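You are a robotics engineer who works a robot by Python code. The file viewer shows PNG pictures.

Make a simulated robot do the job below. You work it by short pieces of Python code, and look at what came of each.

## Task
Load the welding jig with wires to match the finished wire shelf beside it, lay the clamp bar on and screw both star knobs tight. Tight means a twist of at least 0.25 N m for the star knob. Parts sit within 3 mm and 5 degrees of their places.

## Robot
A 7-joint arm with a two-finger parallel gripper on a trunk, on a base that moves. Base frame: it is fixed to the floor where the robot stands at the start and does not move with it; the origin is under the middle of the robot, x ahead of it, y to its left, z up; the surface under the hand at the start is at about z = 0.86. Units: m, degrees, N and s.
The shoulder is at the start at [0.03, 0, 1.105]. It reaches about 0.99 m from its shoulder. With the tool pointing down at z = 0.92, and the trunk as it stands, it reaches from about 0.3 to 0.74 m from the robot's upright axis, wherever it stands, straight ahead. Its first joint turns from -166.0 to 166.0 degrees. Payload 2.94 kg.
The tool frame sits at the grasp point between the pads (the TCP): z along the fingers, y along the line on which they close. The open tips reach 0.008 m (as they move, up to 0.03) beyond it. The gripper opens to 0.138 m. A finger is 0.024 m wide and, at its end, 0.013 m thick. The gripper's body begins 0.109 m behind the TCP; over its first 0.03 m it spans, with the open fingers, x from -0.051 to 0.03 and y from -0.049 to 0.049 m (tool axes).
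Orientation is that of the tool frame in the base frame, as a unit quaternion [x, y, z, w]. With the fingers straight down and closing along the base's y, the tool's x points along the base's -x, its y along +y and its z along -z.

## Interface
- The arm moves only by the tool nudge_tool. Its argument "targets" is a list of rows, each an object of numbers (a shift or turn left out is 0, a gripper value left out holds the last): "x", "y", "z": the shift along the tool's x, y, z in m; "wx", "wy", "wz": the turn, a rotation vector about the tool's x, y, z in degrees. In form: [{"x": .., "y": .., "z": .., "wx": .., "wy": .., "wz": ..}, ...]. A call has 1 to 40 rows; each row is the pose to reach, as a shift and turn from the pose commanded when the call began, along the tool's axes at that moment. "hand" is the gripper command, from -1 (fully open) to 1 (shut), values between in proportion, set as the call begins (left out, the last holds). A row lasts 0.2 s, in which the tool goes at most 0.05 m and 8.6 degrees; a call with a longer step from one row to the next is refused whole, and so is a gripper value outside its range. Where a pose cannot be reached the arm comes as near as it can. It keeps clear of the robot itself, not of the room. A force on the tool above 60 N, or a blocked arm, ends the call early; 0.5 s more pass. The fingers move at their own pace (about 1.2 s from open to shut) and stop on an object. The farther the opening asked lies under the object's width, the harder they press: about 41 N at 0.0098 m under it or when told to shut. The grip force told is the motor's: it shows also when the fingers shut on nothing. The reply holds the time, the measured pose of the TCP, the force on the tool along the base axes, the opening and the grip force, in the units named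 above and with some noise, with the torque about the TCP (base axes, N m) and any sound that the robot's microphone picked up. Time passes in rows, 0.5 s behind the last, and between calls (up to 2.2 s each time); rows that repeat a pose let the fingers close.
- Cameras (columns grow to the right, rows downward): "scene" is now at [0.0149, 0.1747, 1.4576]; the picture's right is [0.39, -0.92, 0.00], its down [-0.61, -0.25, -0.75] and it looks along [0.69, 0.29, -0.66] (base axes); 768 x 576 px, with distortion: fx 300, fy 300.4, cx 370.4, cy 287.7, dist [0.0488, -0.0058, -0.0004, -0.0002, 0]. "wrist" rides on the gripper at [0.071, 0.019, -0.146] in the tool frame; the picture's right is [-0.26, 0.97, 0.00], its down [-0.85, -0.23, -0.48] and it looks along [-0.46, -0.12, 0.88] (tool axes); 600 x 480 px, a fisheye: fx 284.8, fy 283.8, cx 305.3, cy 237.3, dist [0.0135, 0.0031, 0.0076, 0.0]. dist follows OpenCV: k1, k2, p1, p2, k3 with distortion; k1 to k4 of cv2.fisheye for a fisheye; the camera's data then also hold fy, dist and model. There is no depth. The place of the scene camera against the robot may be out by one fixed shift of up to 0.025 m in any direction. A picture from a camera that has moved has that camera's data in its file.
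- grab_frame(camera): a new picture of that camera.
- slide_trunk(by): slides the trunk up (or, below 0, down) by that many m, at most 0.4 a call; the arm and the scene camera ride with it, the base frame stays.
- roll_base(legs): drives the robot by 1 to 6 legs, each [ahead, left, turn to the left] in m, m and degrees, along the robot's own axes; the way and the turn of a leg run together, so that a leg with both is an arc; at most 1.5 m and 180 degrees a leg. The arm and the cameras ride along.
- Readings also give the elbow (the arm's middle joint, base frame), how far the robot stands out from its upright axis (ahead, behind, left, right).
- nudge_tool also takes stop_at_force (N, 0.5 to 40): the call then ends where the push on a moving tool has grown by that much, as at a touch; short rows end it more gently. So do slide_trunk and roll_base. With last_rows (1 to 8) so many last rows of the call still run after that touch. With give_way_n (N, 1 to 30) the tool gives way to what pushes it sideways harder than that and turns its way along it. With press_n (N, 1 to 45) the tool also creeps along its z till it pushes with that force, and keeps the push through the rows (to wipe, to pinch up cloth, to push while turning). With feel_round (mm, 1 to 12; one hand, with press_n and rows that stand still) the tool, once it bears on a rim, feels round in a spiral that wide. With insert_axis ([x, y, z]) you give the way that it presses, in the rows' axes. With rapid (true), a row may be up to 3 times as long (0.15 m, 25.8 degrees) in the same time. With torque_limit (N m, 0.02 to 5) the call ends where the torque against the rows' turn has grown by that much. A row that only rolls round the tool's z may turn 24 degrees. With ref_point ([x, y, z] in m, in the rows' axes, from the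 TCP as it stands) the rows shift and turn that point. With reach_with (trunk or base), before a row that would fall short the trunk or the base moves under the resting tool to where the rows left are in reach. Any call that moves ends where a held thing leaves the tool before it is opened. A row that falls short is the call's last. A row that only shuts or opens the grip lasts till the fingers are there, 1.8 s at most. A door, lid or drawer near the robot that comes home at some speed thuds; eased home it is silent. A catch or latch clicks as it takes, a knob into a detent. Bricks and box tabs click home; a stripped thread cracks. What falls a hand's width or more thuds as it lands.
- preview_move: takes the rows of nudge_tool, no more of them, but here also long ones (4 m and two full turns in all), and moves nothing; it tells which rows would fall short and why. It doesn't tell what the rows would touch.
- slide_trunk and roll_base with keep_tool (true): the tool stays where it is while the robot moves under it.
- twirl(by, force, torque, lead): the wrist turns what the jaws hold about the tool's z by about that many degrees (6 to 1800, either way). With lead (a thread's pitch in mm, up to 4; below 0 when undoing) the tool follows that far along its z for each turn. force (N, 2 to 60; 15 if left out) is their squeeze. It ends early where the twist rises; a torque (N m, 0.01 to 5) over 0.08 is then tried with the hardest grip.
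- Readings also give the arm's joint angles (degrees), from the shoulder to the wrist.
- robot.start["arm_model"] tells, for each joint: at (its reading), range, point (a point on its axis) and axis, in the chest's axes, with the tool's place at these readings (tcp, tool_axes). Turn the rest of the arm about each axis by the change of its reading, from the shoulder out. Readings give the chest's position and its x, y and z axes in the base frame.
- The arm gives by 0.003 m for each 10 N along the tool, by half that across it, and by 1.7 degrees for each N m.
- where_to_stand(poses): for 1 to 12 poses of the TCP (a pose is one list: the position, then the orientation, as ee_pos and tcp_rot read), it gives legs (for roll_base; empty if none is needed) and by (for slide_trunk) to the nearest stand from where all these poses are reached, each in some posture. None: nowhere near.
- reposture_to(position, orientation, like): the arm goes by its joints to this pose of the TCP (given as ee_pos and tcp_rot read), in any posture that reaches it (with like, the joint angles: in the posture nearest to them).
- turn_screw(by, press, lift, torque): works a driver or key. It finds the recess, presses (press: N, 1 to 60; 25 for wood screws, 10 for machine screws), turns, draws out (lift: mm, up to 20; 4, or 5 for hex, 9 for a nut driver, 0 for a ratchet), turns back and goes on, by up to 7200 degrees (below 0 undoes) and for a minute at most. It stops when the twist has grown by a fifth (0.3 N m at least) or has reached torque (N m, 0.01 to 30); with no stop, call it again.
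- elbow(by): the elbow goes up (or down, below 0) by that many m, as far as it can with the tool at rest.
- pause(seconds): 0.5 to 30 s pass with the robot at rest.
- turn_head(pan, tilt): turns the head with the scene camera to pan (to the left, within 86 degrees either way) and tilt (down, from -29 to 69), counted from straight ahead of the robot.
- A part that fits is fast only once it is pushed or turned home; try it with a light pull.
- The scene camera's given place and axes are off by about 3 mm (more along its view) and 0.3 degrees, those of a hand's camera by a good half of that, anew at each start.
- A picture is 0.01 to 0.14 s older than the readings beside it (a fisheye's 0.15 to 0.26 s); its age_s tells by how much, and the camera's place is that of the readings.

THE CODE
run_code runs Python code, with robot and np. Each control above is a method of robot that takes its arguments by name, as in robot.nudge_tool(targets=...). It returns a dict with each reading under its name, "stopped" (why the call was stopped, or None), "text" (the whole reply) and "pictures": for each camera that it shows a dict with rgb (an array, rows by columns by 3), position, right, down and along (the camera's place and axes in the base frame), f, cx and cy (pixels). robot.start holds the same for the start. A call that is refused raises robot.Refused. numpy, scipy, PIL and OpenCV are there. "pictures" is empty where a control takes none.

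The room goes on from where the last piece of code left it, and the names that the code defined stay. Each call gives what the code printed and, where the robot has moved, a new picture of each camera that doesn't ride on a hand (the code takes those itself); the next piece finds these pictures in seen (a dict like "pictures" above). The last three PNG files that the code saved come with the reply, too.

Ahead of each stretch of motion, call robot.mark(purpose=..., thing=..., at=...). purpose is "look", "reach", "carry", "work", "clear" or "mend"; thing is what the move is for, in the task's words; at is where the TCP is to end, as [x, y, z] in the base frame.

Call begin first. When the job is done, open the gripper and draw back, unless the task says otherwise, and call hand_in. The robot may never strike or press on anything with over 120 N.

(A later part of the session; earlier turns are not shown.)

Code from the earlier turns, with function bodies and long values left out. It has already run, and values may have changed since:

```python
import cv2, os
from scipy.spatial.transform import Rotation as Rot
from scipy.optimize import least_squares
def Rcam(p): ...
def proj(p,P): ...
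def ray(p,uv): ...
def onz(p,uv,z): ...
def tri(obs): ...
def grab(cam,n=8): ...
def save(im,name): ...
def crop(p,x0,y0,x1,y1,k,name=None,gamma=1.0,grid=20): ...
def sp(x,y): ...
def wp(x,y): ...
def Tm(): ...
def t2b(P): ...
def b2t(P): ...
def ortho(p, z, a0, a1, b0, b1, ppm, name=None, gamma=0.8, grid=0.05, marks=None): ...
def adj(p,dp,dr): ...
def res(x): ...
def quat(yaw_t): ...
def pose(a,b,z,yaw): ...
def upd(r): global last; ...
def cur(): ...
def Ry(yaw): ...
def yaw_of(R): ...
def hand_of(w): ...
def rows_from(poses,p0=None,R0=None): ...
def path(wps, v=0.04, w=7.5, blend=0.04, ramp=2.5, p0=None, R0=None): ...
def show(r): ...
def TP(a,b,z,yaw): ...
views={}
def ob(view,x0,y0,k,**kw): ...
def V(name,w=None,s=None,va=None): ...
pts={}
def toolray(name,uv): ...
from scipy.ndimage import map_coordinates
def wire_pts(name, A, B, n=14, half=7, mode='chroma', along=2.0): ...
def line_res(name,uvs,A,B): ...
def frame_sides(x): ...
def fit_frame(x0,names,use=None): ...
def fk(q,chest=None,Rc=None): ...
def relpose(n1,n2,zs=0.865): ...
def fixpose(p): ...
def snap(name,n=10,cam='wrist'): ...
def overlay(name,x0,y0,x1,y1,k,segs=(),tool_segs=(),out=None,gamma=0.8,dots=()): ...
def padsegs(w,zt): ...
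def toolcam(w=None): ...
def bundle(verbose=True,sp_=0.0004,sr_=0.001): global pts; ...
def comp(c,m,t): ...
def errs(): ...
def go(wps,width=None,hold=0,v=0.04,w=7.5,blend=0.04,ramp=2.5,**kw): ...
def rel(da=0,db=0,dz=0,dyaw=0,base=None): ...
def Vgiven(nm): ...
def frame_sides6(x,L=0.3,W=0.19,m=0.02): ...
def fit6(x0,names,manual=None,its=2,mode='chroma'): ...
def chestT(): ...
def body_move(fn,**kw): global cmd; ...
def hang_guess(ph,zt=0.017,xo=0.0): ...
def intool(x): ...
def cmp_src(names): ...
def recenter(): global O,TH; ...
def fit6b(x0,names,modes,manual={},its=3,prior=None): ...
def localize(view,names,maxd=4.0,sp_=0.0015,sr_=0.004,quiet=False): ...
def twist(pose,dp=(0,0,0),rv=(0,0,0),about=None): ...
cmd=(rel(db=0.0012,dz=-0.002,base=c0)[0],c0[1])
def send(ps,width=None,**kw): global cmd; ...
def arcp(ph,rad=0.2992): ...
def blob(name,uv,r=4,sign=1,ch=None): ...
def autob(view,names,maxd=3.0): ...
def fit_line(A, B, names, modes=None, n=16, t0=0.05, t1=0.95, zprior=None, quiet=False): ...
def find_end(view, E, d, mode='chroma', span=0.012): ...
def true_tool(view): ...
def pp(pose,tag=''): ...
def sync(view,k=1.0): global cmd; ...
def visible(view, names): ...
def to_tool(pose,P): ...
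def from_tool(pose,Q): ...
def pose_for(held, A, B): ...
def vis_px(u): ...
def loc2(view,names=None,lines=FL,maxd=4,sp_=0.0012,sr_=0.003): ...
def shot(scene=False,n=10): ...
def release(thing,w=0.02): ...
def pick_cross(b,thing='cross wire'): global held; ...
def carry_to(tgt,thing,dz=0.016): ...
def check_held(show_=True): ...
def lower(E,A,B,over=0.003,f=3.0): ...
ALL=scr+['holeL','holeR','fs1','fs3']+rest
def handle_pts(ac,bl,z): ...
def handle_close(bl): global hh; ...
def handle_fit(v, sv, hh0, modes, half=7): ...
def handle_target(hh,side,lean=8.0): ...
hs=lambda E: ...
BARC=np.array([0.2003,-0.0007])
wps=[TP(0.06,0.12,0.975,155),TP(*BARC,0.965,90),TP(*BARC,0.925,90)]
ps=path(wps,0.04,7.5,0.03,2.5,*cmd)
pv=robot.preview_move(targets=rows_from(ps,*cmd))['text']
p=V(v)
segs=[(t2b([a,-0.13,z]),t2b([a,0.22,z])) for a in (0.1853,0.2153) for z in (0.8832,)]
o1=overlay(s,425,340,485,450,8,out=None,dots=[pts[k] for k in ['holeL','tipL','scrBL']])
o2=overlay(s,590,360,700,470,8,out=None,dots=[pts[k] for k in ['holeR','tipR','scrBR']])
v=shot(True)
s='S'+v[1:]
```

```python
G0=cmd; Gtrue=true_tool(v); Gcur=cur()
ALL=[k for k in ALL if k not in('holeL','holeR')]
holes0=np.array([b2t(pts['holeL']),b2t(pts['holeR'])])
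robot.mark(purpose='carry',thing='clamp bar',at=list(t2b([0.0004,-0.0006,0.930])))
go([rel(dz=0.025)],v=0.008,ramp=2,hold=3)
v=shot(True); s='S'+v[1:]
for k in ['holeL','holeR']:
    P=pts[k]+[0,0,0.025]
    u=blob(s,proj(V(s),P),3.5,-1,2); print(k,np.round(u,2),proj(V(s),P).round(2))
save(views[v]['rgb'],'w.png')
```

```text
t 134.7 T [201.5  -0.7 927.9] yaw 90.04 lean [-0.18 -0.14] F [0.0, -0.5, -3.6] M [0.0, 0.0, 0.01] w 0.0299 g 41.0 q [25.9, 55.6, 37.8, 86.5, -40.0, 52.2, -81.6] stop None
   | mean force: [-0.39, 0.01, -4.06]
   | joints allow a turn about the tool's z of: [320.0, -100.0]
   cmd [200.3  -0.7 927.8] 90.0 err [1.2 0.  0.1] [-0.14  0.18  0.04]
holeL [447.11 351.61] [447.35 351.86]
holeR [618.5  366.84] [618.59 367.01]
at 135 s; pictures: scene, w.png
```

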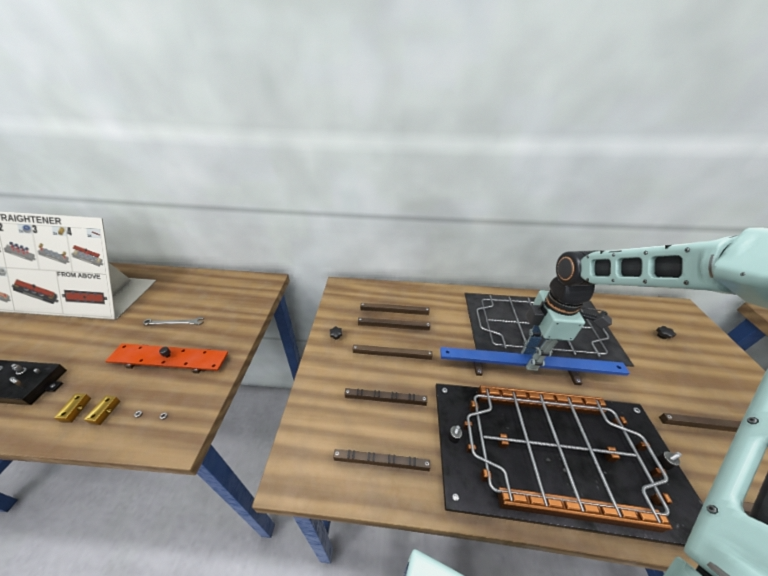

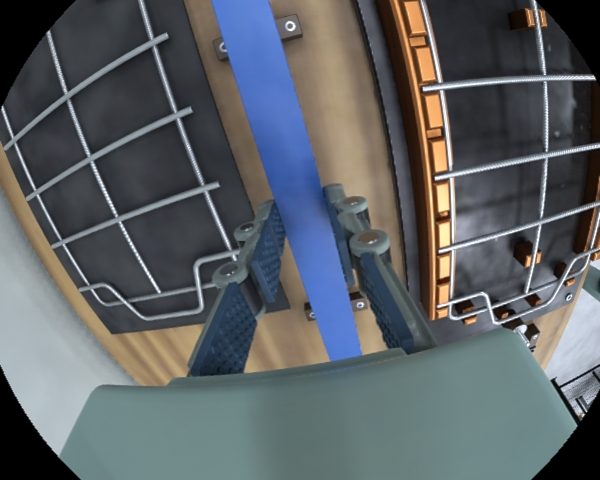

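```python
wps=[TP(0.2003,-0.0007,0.968,90),TP(0.0005,-0.0005,0.972,90),TP(0.0005,-0.0005,0.956,90)]
ps=path(wps,0.03,7.5,0.025,2.5,*cmd); pv=robot.preview_move(targets=rows_from(ps,*cmd))['text']; print(len(ps),pv)
assert pv.startswith('every row')
send(ps+[ps[-1]]*3)
v=shot(True); s='S'+v[1:]; loc2(v); pp(true_tool(v),'true')
save(views[v]['rgb'],'w.png')
Hs=[np.array([0.0005,0.2047,0.8832+0.0532]),np.array([0.0004,-0.2057,0.8832+0.0532])]
for P in Hs:
    u=blob(s,proj(V(s),t2b(P)),3.5,-1,2); print(np.round(u,2),proj(V(s),t2b(P)).round(2),(b2t(onz(V(s),u,P[2]))*1000).round(1))
o1=overlay(s,430,385,490,455,10,out=None,dots=[t2b(Hs[0]),pts['tipL'],pts['wL']])
o2=overlay(s,640,410,710,480,10,out=None,dots=[t2b(Hs[1]),pts['tipR'],pts['wR']])
save(np.hstack([o1,o2]),'s.png')
```

```text
12 every row is in reach
t 137.8 T [  0.9  -1.5 955. ] yaw 90.04 lean [0.12 0.23] F [-0.8, -0.1, -3.9] M [0.01, -0.01, -0.03] w 0.0299 g 40.8 q [47.2, 33.3, 41.7, 126.6, -40.0, 34.2, -82.4] stop None
   | mean force: [0.06, 0.21, -4.28]
   | joints allow a turn about the tool's z of: [350.0, -110.0]
   cmd [  0.5  -0.5 956. ] 90.0 err [ 0.4 -1.  -1. ] [ 0.23 -0.12  0.04]
W47 [] rms 0.00 {'front': (12, 0.08), 'back': (12, -0.06), 'right': (7, -0.07), 'left': (5, -0.04)} adj [0.  0.3 0.3] [-0.2 -0.1 -0.3]
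true [  1.   -1.2 955.3] yaw 90.03 lean [0.12 0.22]
[459.37 423.34] [458.8  423.68] [  1.3 203.5 936.4]
[683.89 450.68] [683.84 450.28] [  -0.4 -205.3  936.4]
at 138 s; pictures: scene, w.png, s.png
```

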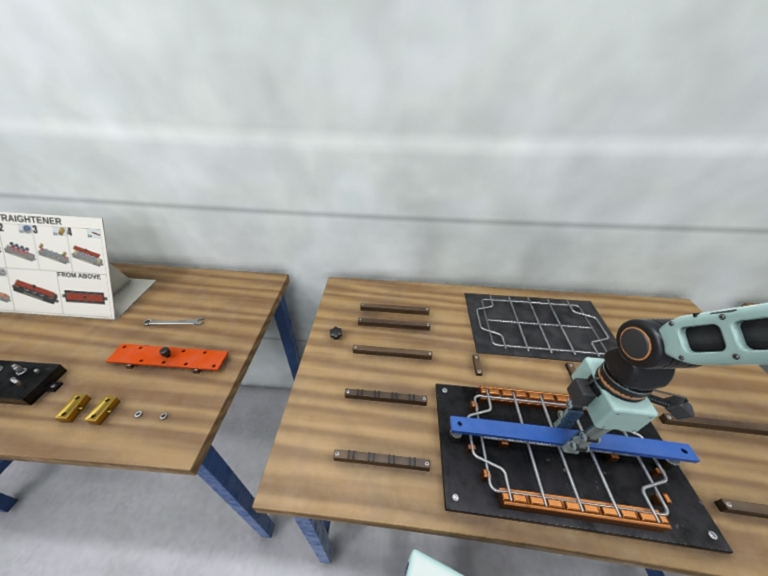

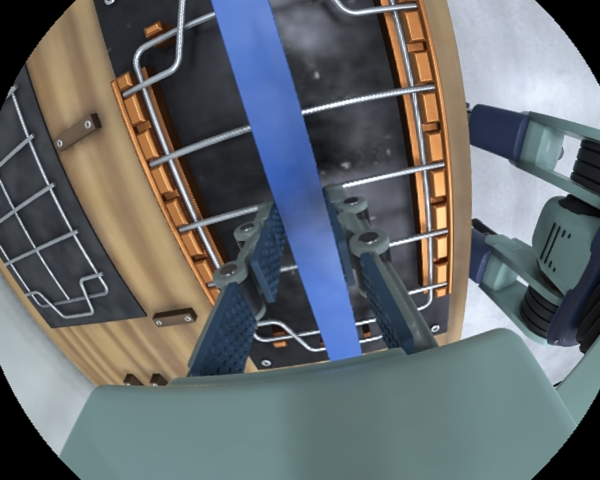

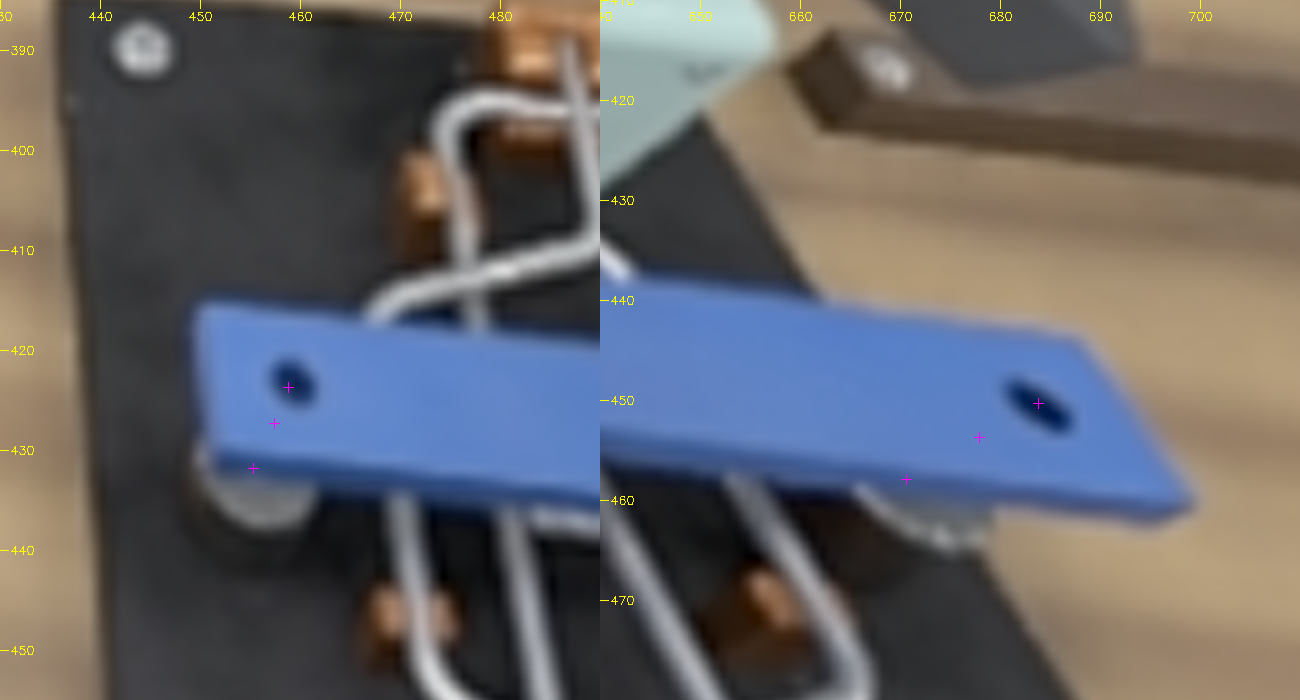

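```python
for sv in ['S44','S45','S46',s]:
    E={}
    for k in ['scrFL','scrBL','scrFR','ws1','ws3','ws2','ws4']:
        u=proj(V(sv),pts[k])
        try:
            b=blob(sv,u,4.2 if k[:3]=='scr' else 3,1,2); E[k]=(np.array(b)-u).round(2).tolist()
        except Exception as e: pass
    print(sv,views[sv]['position'].round(4),E)
tt=true_tool(v)
Gp=((Gtrue[0]+Gcur[0])/2,Gcur[1])
hb=holes0.copy(); hb[:,0]+=b2t(Gp[0])[0]-hb[:,0].mean()
held=to_tool(Gp,hb); print((held*1000).round(1))
E=from_tool(tt,held); print((E*1000).round(1))
for P in E:
    u=blob(s,proj(V(s),t2b(P)),3.5,-1,2); print(np.round(u,2),proj(V(s),t2b(P)).round(2),(b2t(onz(V(s),u,P[2]))*1000).round(1))
```

```text
S44 [0.0142 0.6381 1.5676] {'scrFL': [0.01, -0.0], 'scrBL': [-0.21, -0.01], 'scrFR': [6.28, 5.1], 'ws1': [0.03, -0.02], 'ws3': [-0.1, 0.03], 'ws2': [-0.01, 0.13], 'ws4': [-0.2, 0.13]}
S45 [0.0142 0.6382 1.5676] {'scrFL': [-0.01, -0.01], 'scrBL': [-0.26, -0.01], 'scrFR': [5.78, 5.28], 'ws1': [0.02, 0.19], 'ws3': [-0.14, 0.07], 'ws2': [-0.03, 0.17], 'ws4': [-0.22, 0.17]}
S46 [0.0146 0.6382 1.5676] {'scrFL': [-0.01, -0.02], 'scrBL': [-0.26, -0.03], 'scrFR': [5.08, 3.5], 'ws1': [0.09, 0.1], 'ws3': [-0.12, -0.02], 'ws2': [0.05, 0.1], 'ws4': [-0.2, 0.21]}
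S47 [0.0144 0.638  1.5686] {'scrFL': [0.01, 0.03], 'scrBL': [-0.15, -0.15], 'scrFR': [-0.24, 0.86], 'ws1': [-0.01, 0.05], 'ws3': [-0.02, -0.28], 'ws2': [0.22, 0.38], 'ws4': [0.08, 0.18]}
[[-205.    -0.3   19.3]
 [ 205.2    0.3   19.6]]
[[   1.2  203.9  936.8]
 [   0.8 -206.3  934.9]]
[459.37 423.34] [459.19 423.28] [  1.1 203.6 936.8]
[683.89 450.68] [683.48 450.39] [   0.4 -206.7  934.9]
at 138 s; pictures: none, as the robot has not moved
```

```python
E=np.array([[0.00115,0.2037,0.9368],[0.0006,-0.2065,0.9349]])
A=np.array([0.0006,0.2047,0.9358]);B=np.array([0.0004,-0.2056,0.9358])
D=Rot.align_vectors([Tm()@(B-A)/np.linalg.norm(B-A)],[Tm()@(E[1]-E[0])/np.linalg.norm(E[1]-E[0])])[0]
c=t2b(E.mean(0)); d=t2b((A+B)/2)-c; p=c+D.apply(cmd[0]-c)+d; R=D*cmd[1]
print('correction',(d@Tm()*1000).round(1),(D.as_rotvec(degrees=True)@Tm()).round(2))
ps=path([(p-[0,0,0.0015],R),(p-[0,0,0.011],R)],0.002,5,0,1,*cmd)
send(ps+[ps[-1]]*2,stop_at_force=2.5)
def barcheck():
    global v,s
    v=shot(True); s='S'+v[1:]; loc2(v); tt=true_tool(v); pp(tt,'true')
    E=from_tool(tt,held); print((E*1000).round(1))
    for P in E:
        u=blob(s,proj(V(s),t2b(P)),3.5,-1,2); print(np.round(u,2),proj(V(s),t2b(P)).round(2),(b2t(onz(V(s),u,P[2]))*1000).round(1))
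    o1=overlay(s,430,385,490,455,10,out=None,dots=[t2b(E[0]),pts['tipL'],pts['wL']])
    o2=overlay(s,640,410,710,480,10,out=None,dots=[t2b(E[1]),pts['tipR'],pts['wR']])
    save(np.hstack([o1,o2]),'s.png'); save(views[v]['rgb'],'w.png')
barcheck()
```

```text
correction [-0.4  1.  -0. ] [-0.27  0.    0.05]
t 139.8 T [  1.    0.8 944.6] yaw 90.04 lean [ 0.04 -0.25] F [-0.7, -0.3, -4.0] M [0.03, 0.0, 0.0] w 0.0299 g 40.6 q [45.2, 34.1, 39.7, 127.1, -42.1, 32.5, -80.2] stop None
   | mean force: [-0.08, 0.18, -3.93]
   | joints allow a turn about the tool's z of: [350.0, -110.0]
   cmd [  0.1   0.5 944.9] 90.05 err [ 0.8  0.3 -0.3] [ 0.01 -0.04 -0.  ]
W48 [] rms 0.00 {'front': (12, 0.12), 'back': (15, -0.08), 'right': (8, -0.07), 'left': (7, 0.0)} adj [-0.5 -0.4  0.7] [-1.2  0.6  0.1]
true [  0.4   0.3 945.2] yaw 90.05 lean [ 0.01 -0.32]
[[   0.5  205.2  924.7]
 [   0.3 -205.   926.7]]
[458.15 425.6 ] [457.55 426.29] [  2.1 203.8 924.7]
[680.47 452.54] [680.05 452.38] [   0.1 -205.6  926.7]
at 140 s; pictures: scene, s.png, w.png
```

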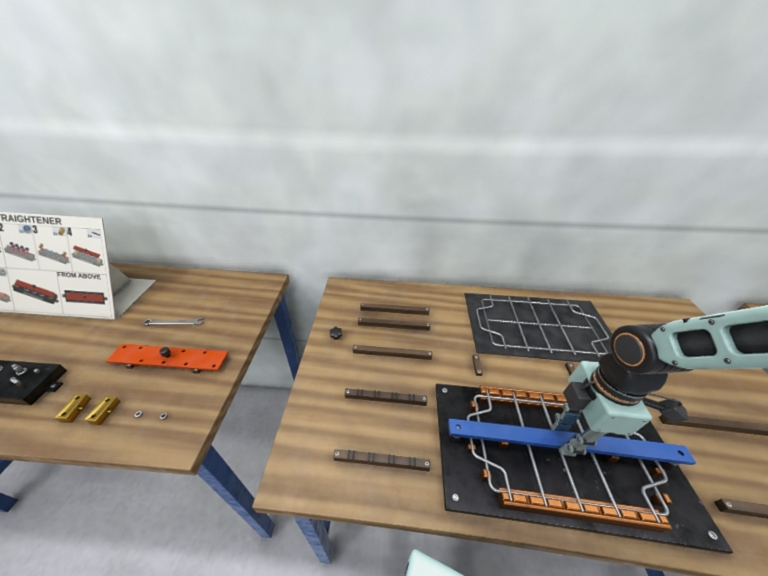

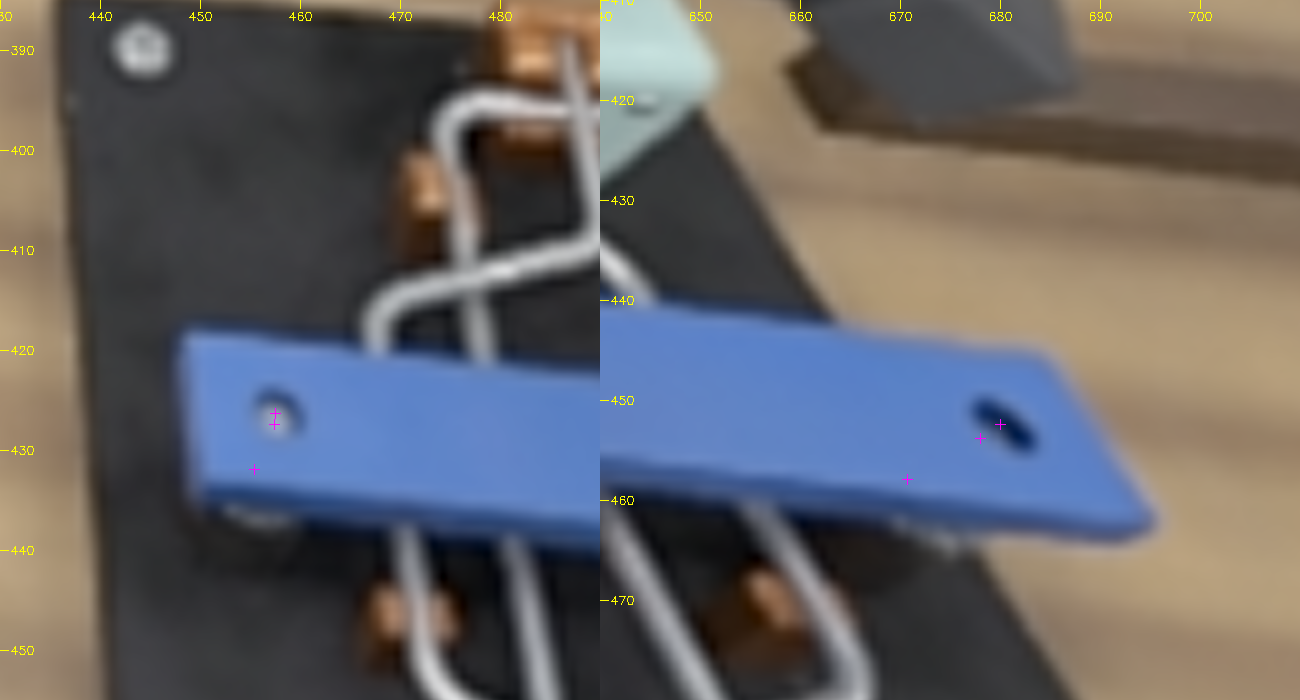

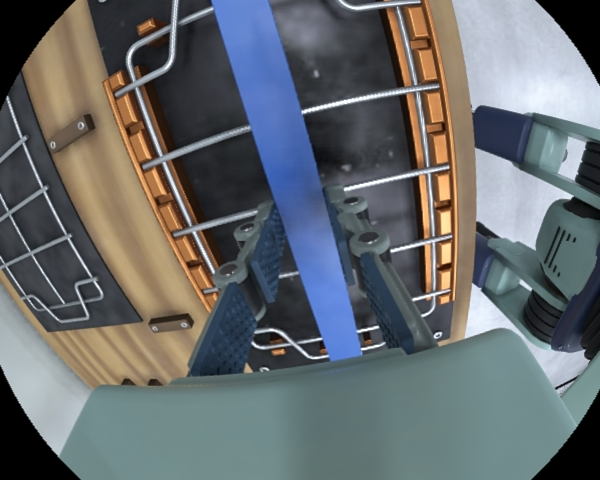

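```python
tg=twist(cmd,(0,-0.0002,-0.018),(0.15,0,0))
ps=path([tg],0.003,5,0,1,*cmd)
send(ps,stop_at_force=3.5)
barcheck()
```

```text
t 142.0 T [ -0.2   0.4 931.5] yaw 90.04 lean [-0.02 -0.16] F [-0.1, -0.1, -3.9] M [-0.16, -0.08, 0.0] w 0.0299 g 41.0 q [43.2, 35.8, 37.2, 127.0, -44.3, 30.7, -78.2] stop stopped in row 8: the force on the tool changed by as much as was asked; the commanded pose now lies on the row's line, as far along as the tool got
   | joints allow a turn about the tool's z of: [350.0, -110.0]
   | stopped in row 8: the force on the tool changed by as much as was asked; the commanded pose now lies on the row's line, as far along as the tool got
   cmd [  0.1   0.4 931.5] 90.05 err [-0.3  0.  -0. ] [-0.01  0.02 -0.  ]
W49 [] rms 0.00 {'front': (10, 0.07), 'back': (14, -0.13), 'right': (6, 0.09), 'left': (7, -0.13)} adj [ 0.3 -0.  -0.6] [-2.5  0.  -0.6]
true [  0.2   0.  930.7] yaw 90.01 lean [-0.02 -0.3 ]
[[   0.4  205.   910.3]
 [  -0.  -205.2  912.2]]
[458.92 430.09] [456.41 429.39] [ -0.4 199.9 910.3]
[677.46 458.11] [675.24 455.47] [  -4.5 -206.2  912.2]
at 142 s; pictures: scene, s.png, w.png
```

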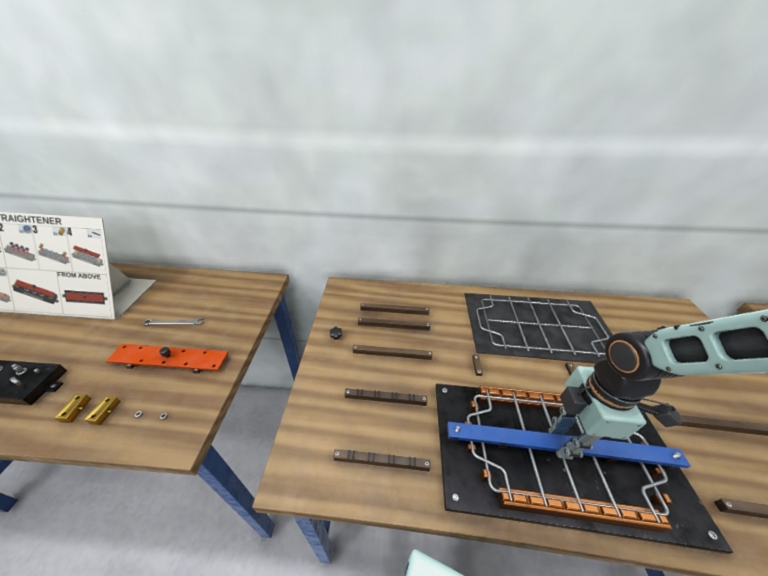

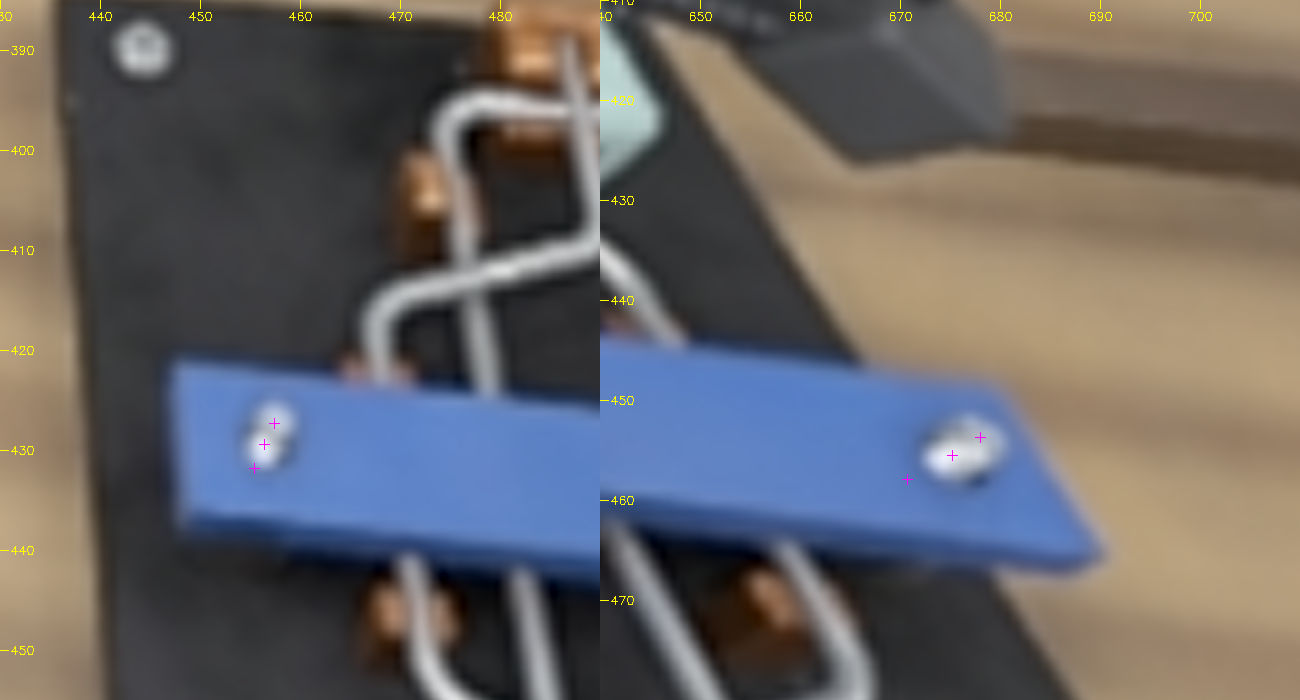

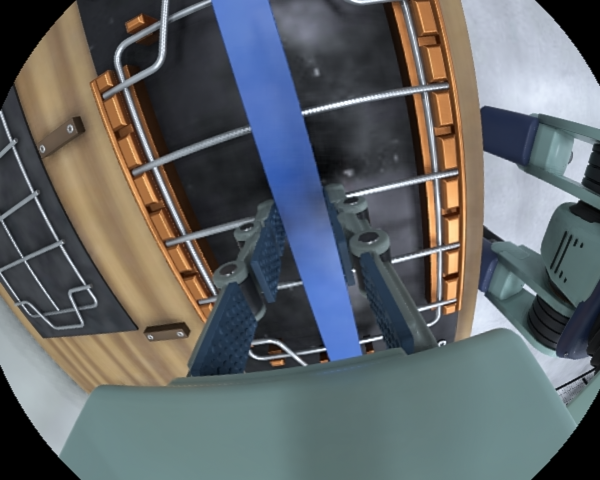

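```python
L=[]
for n,p in views.items():
    try:
        for k in ['kL','kR']:
            u=proj(V(n),pts[k]); h,w_=p['rgb'].shape[:2]
            d=np.linalg.norm(pts[k]-V(n)['position'])
            if 15<u[0]<w_-5 and 5<u[1]<(h-15 if p['model']!='fisheye' else 350) and (pts[k]-V(n)['position'])@np.array(V(n)['along'])>0 and p['model']=='fisheye' and np.hypot(u[0]-305,u[1]-237)<335:
                L.append((round(d,3),n,k,u.round(0).tolist(),(b2t(V(n)['position'])*1000).round(0).tolist()))
    except Exception as e: print(n,e)
for l in sorted(L)[:24]: print(l)
```

```text
(np.float64(0.214), 'W38', 'kL', [498.0, 122.0], [225.0, 394.0, 1049.0])
(np.float64(0.216), 'W37', 'kL', [500.0, 122.0], [225.0, 392.0, 1050.0])
(np.float64(0.283), 'W32', 'kL', [589.0, 112.0], [225.0, 296.0, 1049.0])
(np.float64(0.284), 'W33', 'kL', [588.0, 111.0], [225.0, 294.0, 1049.0])
(np.float64(0.385), 'W17', 'kL', [508.0, 238.0], [63.0, 312.0, 1137.0])
(np.float64(0.519), 'W9', 'kR', [468.0, 141.0], [107.0, -304.0, 1316.0])
(np.float64(0.548), 'W4', 'kR', [592.0, 336.0], [-159.0, -407.0, 1048.0])
(np.float64(0.549), 'W3', 'kR', [589.0, 338.0], [-160.0, -404.0, 1050.0])
(np.float64(0.563), 'W2_0', 'kR', [580.0, 319.0], [-160.0, -407.0, 1090.0])
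(np.float64(0.564), 'W2', 'kR', [580.0, 319.0], [-160.0, -408.0, 1090.0])
(np.float64(0.564), 'W2_1', 'kR', [579.0, 319.0], [-161.0, -407.0, 1090.0])
(np.float64(0.566), 'W5', 'kR', [575.0, 319.0], [-161.0, -407.0, 1095.0])
(np.float64(0.615), 'W10', 'kR', [440.0, 131.0], [108.0, -304.0, 1427.0])
(np.float64(0.691), 'W14', 'kL', [514.0, 224.0], [-70.0, 130.0, 1345.0])
(np.float64(0.694), 'W13', 'kL', [514.0, 225.0], [-71.0, 128.0, 1346.0])
(np.float64(0.702), 'W12', 'kL', [511.0, 221.0], [-70.0, 128.0, 1359.0])
(np.float64(0.71), 'W0', 'kR', [348.0, 325.0], [-126.0, -241.0, 1363.0])
(np.float64(0.73), 'W11', 'kL', [504.0, 212.0], [-69.0, 124.0, 1397.0])
(np.float64(0.839), 'W13', 'kR', [152.0, 336.0], [-71.0, 128.0, 1346.0])
(np.float64(0.84), 'W14', 'kR', [151.0, 336.0], [-70.0, 130.0, 1345.0])
(np.float64(0.847), 'W12', 'kR', [154.0, 333.0], [-70.0, 128.0, 1359.0])
(np.float64(0.865), 'W11', 'kR', [161.0, 324.0], [-69.0, 124.0, 1397.0])
at 142 s; pictures: none, as the robot has not moved
```

```python
T_=[]
for n,k,r in [('W37','kL',45),('W32','kL',36),('W17','kL',25),('W4','kR',20),('W9','kR',20),('S49','kL',12)]:
    u=proj(V(n),pts[k]); x0=int(u[0]-r); y0=int(u[1]-r)
    o=overlay(n,x0,y0,x0+2*r,y0+2*r,450/(2*r),gamma=0.55); T_.append(cv2.resize(o,(450,450)))
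save(np.vstack([np.hstack(T_[:3]),np.hstack(T_[3:])]),'k.png')
```

```text
at 142 s; pictures: k.png
```

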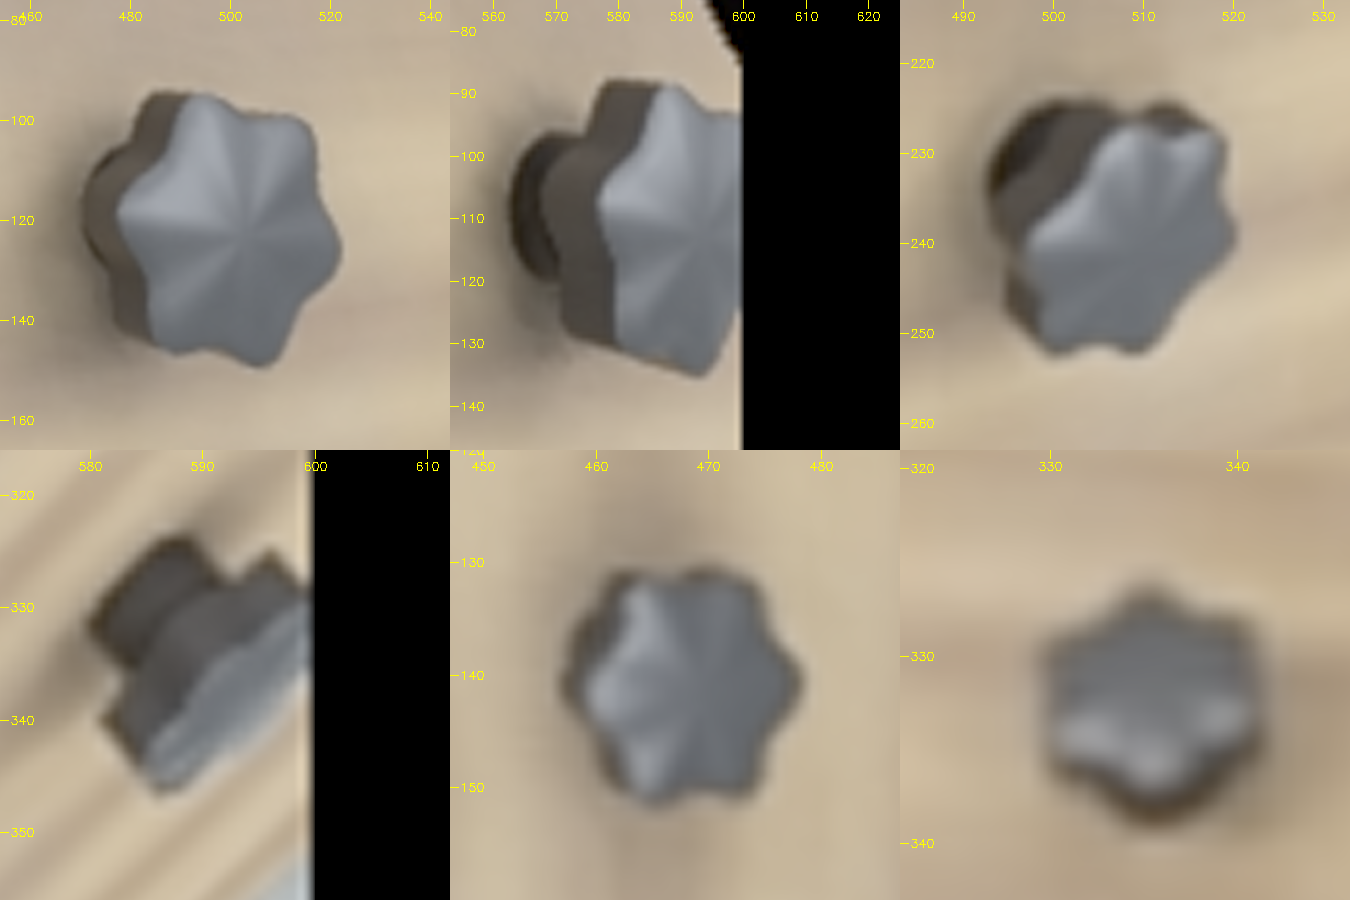

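```python
from scipy.optimize import minimize
def knob_rings(x,n=72):
    a,b,zt,th,r0,r1,hs,rh,hh=x[:9]
    t=np.linspace(0,2*np.pi,n,endpoint=False); r=r0+r1*np.cos(6*(t-np.radians(th)))
    def ring(r,z): return np.stack([a+r*np.cos(t),b+r*np.sin(t),np.full(n,z)],-1)/1000
    return ring(r,zt),ring(r,zt-hs),ring(rh+0*t,zt-hs),ring(rh+0*t,zt-hs-hh)
def knob_mask(p,x,x0,y0,w_,h_,k):
    Rg=[(proj(p,t2b(R_))-[x0,y0])*k for R_ in knob_rings(x)]
    m=np.zeros((int(h_*k),int(w_*k)),np.uint8); I=lambda P:np.round(P*64).astype(np.int32)
    for R_ in Rg: cv2.fillPoly(m,[I(R_)],255,cv2.LINE_8,6)
    for A,B in ((Rg[0],Rg[1]),(Rg[2],Rg[3])):
        n=len(A)
        for i in range(n): cv2.fillConvexPoly(m,I(np.array([A[i],A[(i+1)%n],B[(i+1)%n],B[i]])),255,cv2.LINE_8,6)
    return m.astype(np.float32)/255
def knob_img(n,c,r,k):
    p=V(n); u=proj(p,t2b(np.array(c)/1000)); x0=u[0]-r; y0=u[1]-r
    o=crop(p,x0,y0,x0+2*r,y0+2*r,k,None,1.0,0).astype(np.float32)
    return o,x0,y0
def knob_draw(n,x,r=None,out=None,size=450):
    p=V(n); c=t2b(np.array([x[0],x[1],x[2]-8])/1000); r=r or int(p['f']/np.linalg.norm(c-p['position'])*0.036)
    u=proj(p,c); x0=int(u[0]-r); y0=int(u[1]-r); k=size/(2*r)
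    o=crop(p,x0,y0,x0+2*r,y0+2*r,k,None,0.55,10)
    for R_,col in zip(knob_rings(x),[(255,0,0),(0,255,0),None,(0,255,255)]):
        if col: cv2.polylines(o,[np.round((proj(p,t2b(R_))-[x0,y0])*k*16).astype(np.int32)],True,col,1,cv2.LINE_AA,4)
    cv2.drawMarker(o,tuple(np.round((proj(p,t2b(np.array(x[:3])/1000))-[x0,y0])*k).astype(int).tolist()),(255,0,0),cv2.MARKER_CROSS,10,1)
    return cv2.resize(o,(size,size))
X,e=tri([(V('W37'),(503.6,123.8)),(V('W32'),(593,113.1)),(V('W17'),(509.7,239.7))]); print((b2t(X)*1000).round(1),e)
c=b2t(X)*1000
for uv in [(478.6,120),(523.2,127),(494,95),(506,149.5),(515.5,101),(485,144)]:
    q=b2t(onz(V('W37'),uv,c[2]/1000))*1000-c; print(np.hypot(*q[:2]).round(1),np.degrees(np.arctan2(q[1],q[0])).round(1))
x=[*c,76,18,2,11,10,c[2]-11-861]
save(np.hstack([knob_draw(n,x) for n in ['W37','W32','W17']]),'k.png')
```

```text
[263.1 519.2 882.4] [array([-0.28, -0.4 ]), array([-0.49, -0.01]), array([0.42, 0.28])]
21.0 -102.7
18.9 76.4
20.7 -163.1
18.7 4.6
18.9 139.3
20.7 -54.0
at 142 s; pictures: k.png
```

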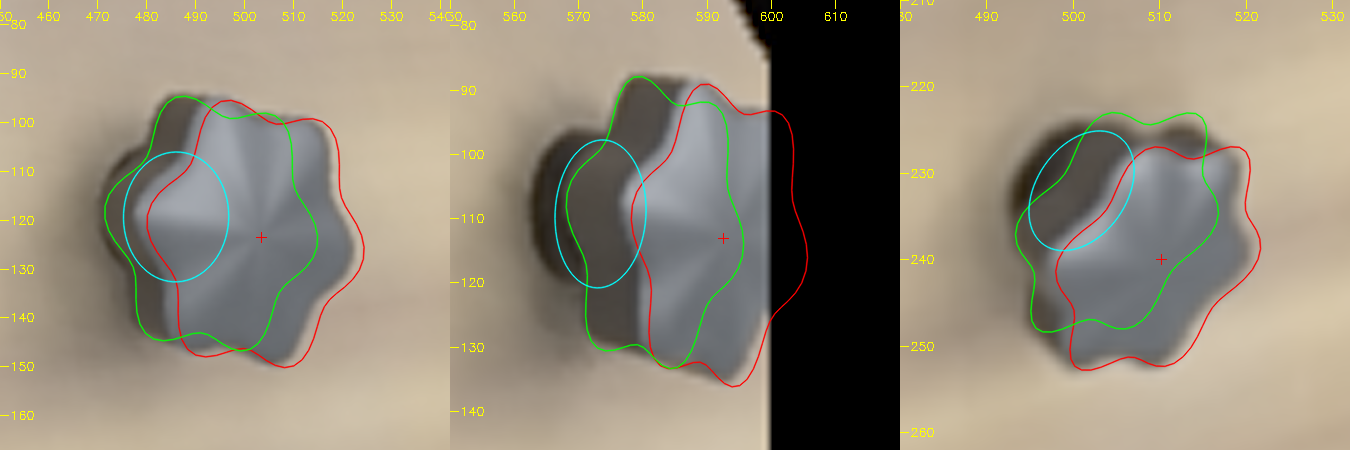

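```python
from scipy.ndimage import gaussian_filter
def knob_data(n,c,k=None):
    p=V(n); d=np.linalg.norm(t2b(np.array(c)/1000)-p['position']); r=int(p['f']/d*0.036)+2; k=k or max(2,int(110/r))
    o,x0,y0=knob_img(n,c,r,k)
    R_=o[...,0]; ch=o[...,0]-o[...,2]
    valid=(o.sum(-1)>25); valid=cv2.erode(valid.astype(np.uint8),np.ones((4*k+1,4*k+1)))>0
    return dict(p=p,o=o,x0=x0,y0=y0,r=r,k=k,ch=ch,valid=valid)
Ds=[knob_data(n,[263,519,873]) for n in ['W37','W32','W17','W38']]
save(np.hstack([cv2.resize(np.repeat(np.clip(d['ch']*3+60,0,255)[...,None],3,-1),(330,330)) for d in Ds]),'k.png')
print([ (d['ch'][:10].mean(),d['o'][:10].mean((0,1))) for d in Ds])
```

```text
[(np.float32(42.847122), array([144.6801  , 123.75916 , 101.832985], dtype=float32)), (np.float32(28.220945), array([93.1027 , 79.51216, 64.88176], dtype=float32)), (np.float32(48.132736), array([141.59406, 119.15952,  93.46131], dtype=float32)), (np.float32(43.133335), array([145.87656, 124.97604, 102.74323], dtype=float32))]
at 142 s; pictures: k.png
```

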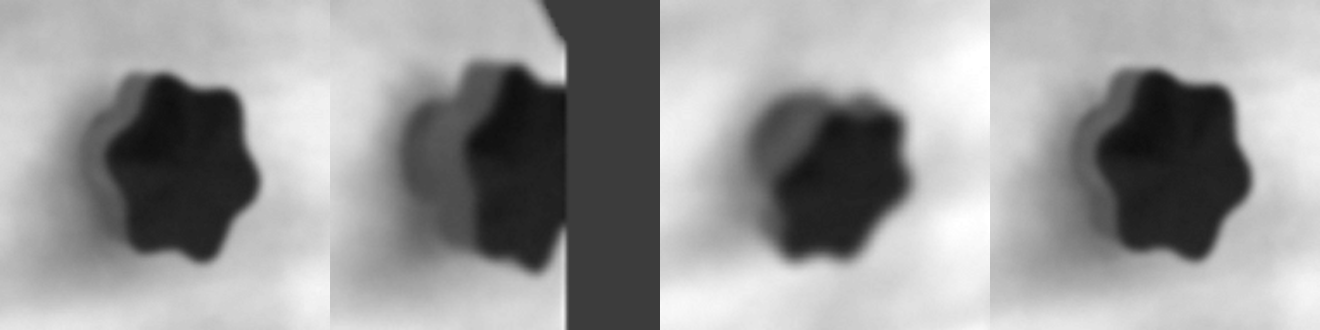

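```python
def knob_edges(n,x,half=3.0,okf=None,rings=(0,1,3)):
    p=V(n); im=p['rgb'].astype(np.float32); Rg=knob_rings(x,96); U=[proj(p,t2b(R_)) for R_ in Rg]
    x0,y0=np.min(np.vstack(U),0)-6; w_,h_=np.ptp(np.vstack(U),axis=0)+12; k=8; m=knob_mask(p,x,x0,y0,w_,h_,k)
    out=[]; ss=np.arange(-half,half+.01,0.1); H,W=im.shape[:2]
    for j in rings:
        u=U[j]; t=np.roll(u,-1,0)-np.roll(u,1,0); nn=np.stack([t[:,1],-t[:,0]],-1); nn/=np.linalg.norm(nn,axis=1)[:,None]
        if ((u-u.mean(0))*nn).sum()<0: nn=-nn
        for i in range(len(u)):
            q=((u[i]+nn[i]*0.5-[x0,y0])*k).round().astype(int)
            if j>0 and m[q[1],q[0]]>0: continue
            if not(half+2<u[i,0]<W-half-3 and half+2<u[i,1]<H-half-3): continue
            if okf and not okf(u[i]): continue
            P=u[i]+ss[:,None]*nn[i]
            pr=np.stack([map_coordinates(im[...,c],[P[:,1],P[:,0]],order=3,prefilter=False,mode='nearest') for c in range(3)],-1)
            g=np.linalg.norm(np.gradient(pr,axis=0),axis=1)*10; mx=np.argmax(g*np.exp(-ss**2/(2*(half*0.8)**2)))
            while 0<mx<len(g)-1 and max(g[mx-1],g[mx+1])>g[mx]: mx+=1 if g[mx+1]>g[mx-1] else -1
            if 0<mx<len(ss)-1 and g[mx]>8: out.append((j,i,P[mx],nn[i]))
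    return out
def knob_fit(vs,x,free,okf=None,prior=None,halves=(3.5,2.5,1.8,1.5),rings=(0,1,3)):
    x=np.array(x,float); free=list(free)
    for half in halves:
        Ed={n:knob_edges(n,x,half,okf,rings) for n in vs}; Ps={n:V(n) for n in vs}
        def f(y):
            xx=x.copy(); xx[free]=y; Rg=knob_rings(xx,96); r=[]
            for n,ed in Ed.items():
                if not ed: continue
                P=np.array([Rg[j][i] for j,i,_,_ in ed]); u=proj(Ps[n],t2b(P))
                r.append(((u-np.array([e[2] for e in ed]))*np.array([e[3] for e in ed])).sum(1))
            if prior: r.append(np.atleast_1d(prior(xx)))
            return np.concatenate(r)
        s_=least_squares(f,x[free],loss='soft_l1',f_scale=0.3); x[free]=s_.x
    print('knob',x.round(2),'rms %.2f'%np.sqrt((s_.fun**2).mean()),{n:len(e) for n,e in Ed.items()})
    return x
x=[263,518.3,881.5,75,18,2,11,11,12]
vs=['W37','W32','W17','W38','W33']
xk=knob_fit(vs,x,range(9))
save(np.hstack([knob_draw(n,xk) for n in ['W37','W32','W17']]),'k.png')
```

```text
knob [261.85 516.44 883.92  74.35  17.93   1.75   9.73  10.76  14.16] rms 0.52 {'W37': 162, 'W32': 126, 'W17': 176, 'W38': 156, 'W33': 138}
at 142 s; pictures: k.png
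```

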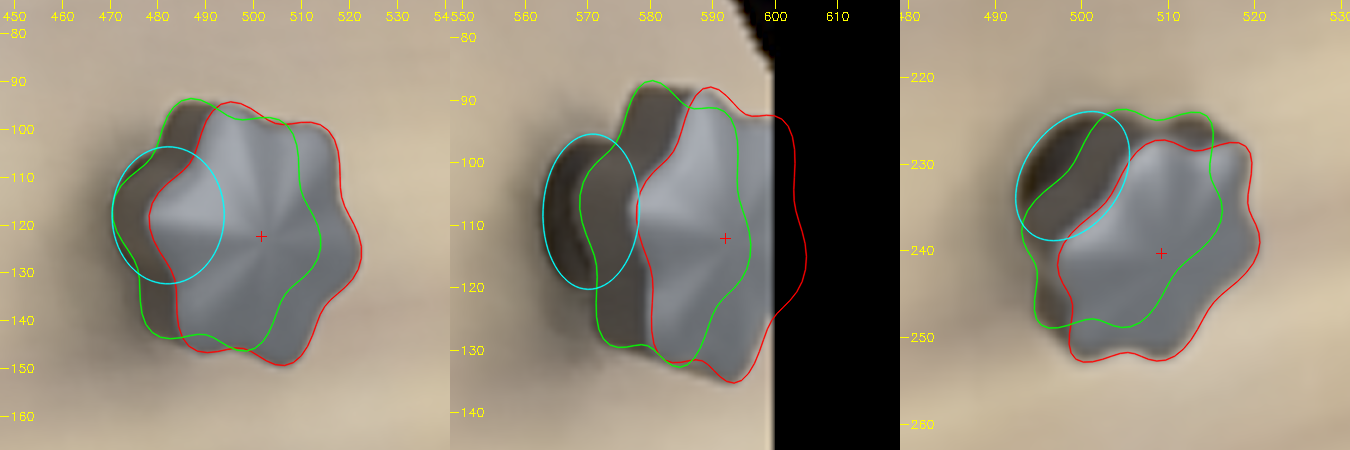

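```python
print([ (j['range']) for j in robot.start['arm_model']['joints']] if isinstance(robot.start['arm_model'],dict) and 'joints' in robot.start['arm_model'] else robot.start['arm_model'])
KL=xk[:2]/1000; YL=134.3
wps=[rel(dz=0.045),TP(*KL,0.975,YL),TP(*KL,0.927,YL)]
ps=path(wps,0.042,7.5,0.035,2.5,*cmd); pv=robot.preview_move(targets=rows_from(ps,*cmd))['text']; print(len(ps),pv)
assert pv.startswith('every row')
release('clamp bar',0.04)
robot.mark(purpose='reach',thing='left star knob',at=list(t2b([*KL,0.900])))
send(ps+[ps[-1]]*3,width=0.054)
v=shot(True); s='S'+v[1:]
ALL=ALL+[k for k in ['bs1','bs2','bs3','bs4'] if k not in ALL]
loc2(v); pp(true_tool(v),'true')
save(views[v]['rgb'],'w.png'); save(knob_draw(v,xk,size=700),'k.png')
```

```text
{'at': [7.0, 3.24, 23.49, 88.0, -1.29, 89.03, 16.48], 'range': [[-164.0, 164.0], [-84.0, 118.0], [-147.0, 147.0], [2.0, 147.0], [-164.0, 164.0], [-115.0, 115.0], [-172.0, 172.0]], 'point': [[0.03, 0.0, -0.14], [0.03, 0.0, 0.0], [0.0361, -0.0007, 0.1078], [0.083, 0.0072, 0.3576], [0.1911, 0.0384, 0.3899], [0.4193, 0.1059, 0.3859], [0.4193, 0.1059, 0.3159]], 'axis': [[0.0, 0.0, -1.0], [0.1219, 0.9925, 0.0], [0.0562, -0.0069, 0.9984], [-0.2832, 0.9588, 0.0225], [0.9588, 0.2836, -0.017], [-0.2836, 0.9589, 0.0], [0.0, -0.0001, -1.0]], 'slides': [False, False, False, False, False, False, False], 'tcp': [0.4193, 0.1059, 0.1139], 'tool_axes': [[-1.0, 0.0, 0.0], [0.0, 1.0, -0.0001], [0.0, -0.0001, -1.0]]}
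19 every row is in reach
t 142.7 T [ -1.3   0.2 931.1] yaw 90.04 lean [ 0.04 -0.25] F [-0.1, 0.2, -0.4] M [0.0, 0.01, -0.03] w 0.0404 g 0.2 q [43.2, 35.8, 37.1, 127.2, -44.4, 30.6, -78.2] stop None
   | mean force: [-0.11, -0.22, -0.67]
   | joints allow a turn about the tool's z of: [350.0, -110.0]
   cmd [  0.1   0.4 931.5] 90.05 err [-1.4 -0.1 -0.4] [-0.1  -0.04 -0.  ]
t 147.3 T [264.4 513.9 928.1] yaw 134.25 lean [0.16 0.04] F [-0.3, 0.2, -0.3] M [0.01, -0.01, 0.05] w 0.0531 g 0.1 q [-32.2, 76.6, 44.3, 41.1, -45.1, 73.5, -90.1] stop None
   | mean force: [0.48, 0.19, -0.1]
   | joints allow a turn about the tool's z of: [280.0, -80.0]
   cmd [261.9 516.4 927. ] 134.3 err [ 2.5 -2.5  1.1] [ 0.04 -0.16 -0.05]
W50 ['ws2', 'ws4', 'hs2', 'hs4', 'hs6'] rms 0.07 {} adj [-0.7  1.1  0.4] [ 1.2 -0.4 -4.4]
true [264.  515.3 928.5] yaw 133.99 lean [0.18 0.1 ]
at 147 s; pictures: scene, w.png, k.png
```

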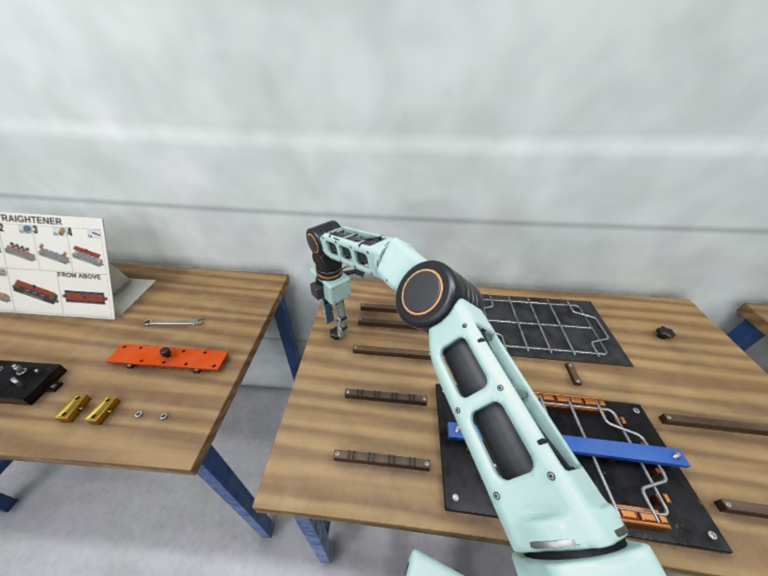

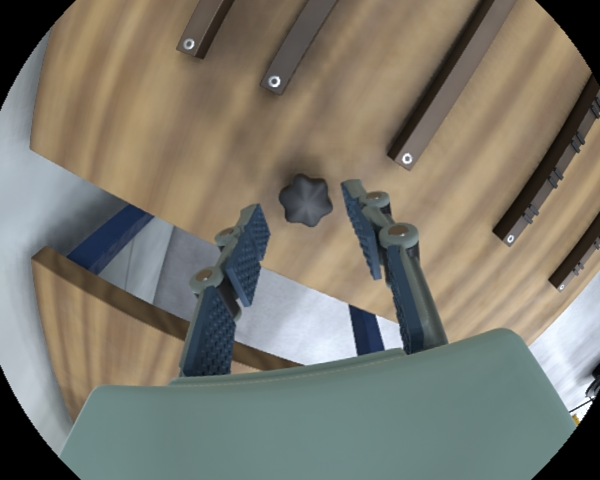

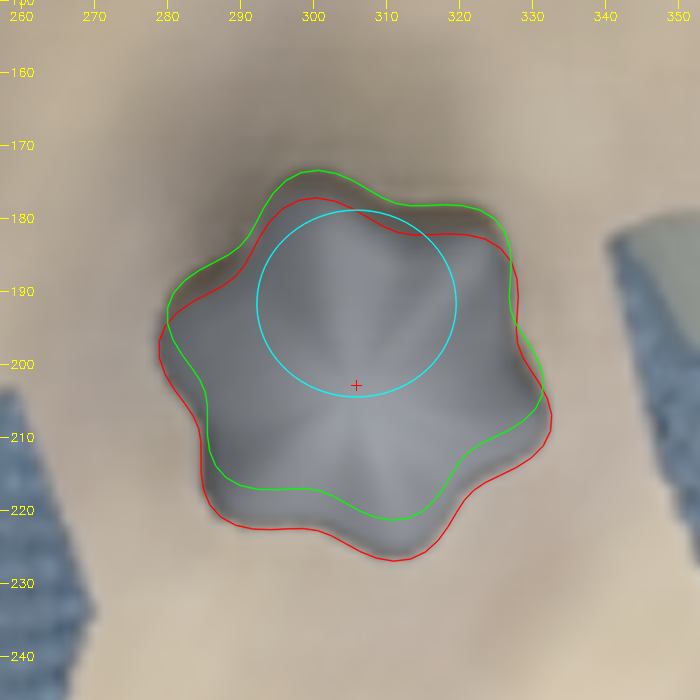

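```python
xk=knob_fit([v,'W37','W32','W17','W38','W33'],xk,range(9))
xk1=knob_fit([v],xk,[0,1,3])
xk2=knob_fit([v],xk,[0,1,3],rings=(0,))
tt=true_tool(v); print('knob in tool',(to_tool(tt,xk1[:3]/1000)*1000).round(2))
```

```text
knob [261.97 516.55 883.72  74.52  17.97   1.78   9.73  10.87  14.  ] rms 0.51 {'W50': 126, 'W37': 161, 'W32': 125, 'W17': 175, 'W38': 155, 'W33': 134}
knob [262.07 516.48 883.72  74.75  17.97   1.78   9.73  10.87  14.  ] rms 0.36 {'W50': 126}
knob [262.01 516.48 883.72  75.    17.97   1.78   9.73  10.87  14.  ] rms 0.38 {'W50': 85}
knob in tool [-2.21  0.72 44.81]
at 147 s; pictures: none, as the robot has not moved
```

```python
KL=xk1[:2]/1000; YL=134.7
sync(v,0.8)
go([TP(*KL,0.9005,YL)],width=0.048,v=0.012,ramp=1.5,hold=2)
v=shot(); loc2(v); tt=true_tool(v); pp(tt,'true')
xk1=knob_fit([v],xk,[0,1,3],rings=(0,)); print('knob in tool',(to_tool(tt,xk1[:3]/1000)*1000).round(2))
save(views[v]['rgb'],'w.png'); save(knob_draw(v,xk1,size=700),'k.png')
```

```text
cmd  [261.9 516.4 927. ] yaw 134.30 lean [0. 0.]
true [264.  515.3 928.5] yaw 133.99 lean [0.18 0.1 ]
t 148.7 T [259.9 515.7 901.3] yaw 134.86 lean [0. 0.] F [0.7, -0.6, -0.3] M [0.01, -0.01, -0.04] w 0.0483 g 0.2 q [-31.8, 78.7, 45.5, 41.9, -47.4, 71.8, -89.7] stop None
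   | mean force: [-0.29, 0.15, -0.36]
   | joints allow a turn about the tool's z of: [280.0, -80.0]
   cmd [262.1 516.5 900.5] 134.7 err [-2.2 -0.8  0.8] [0.   0.   0.16]
W51 ['ws2', 'ws4', 'hs2', 'hs4', 'hs6'] rms 0.08 {} adj [ 0.6  0.2 -0.2] [ 0.2 -2.1  2.5]
true [260.7 515.8 901.1] yaw 135.00 lean [0.12 0.01]
knob [262.02 516.6  883.72  74.59  17.97   1.78   9.73  10.87  14.  ] rms 0.34 {'W51': 87}
knob in tool [ 0.4  -1.47 17.37]
at 149 s; pictures: scene, w.png, k.png
```

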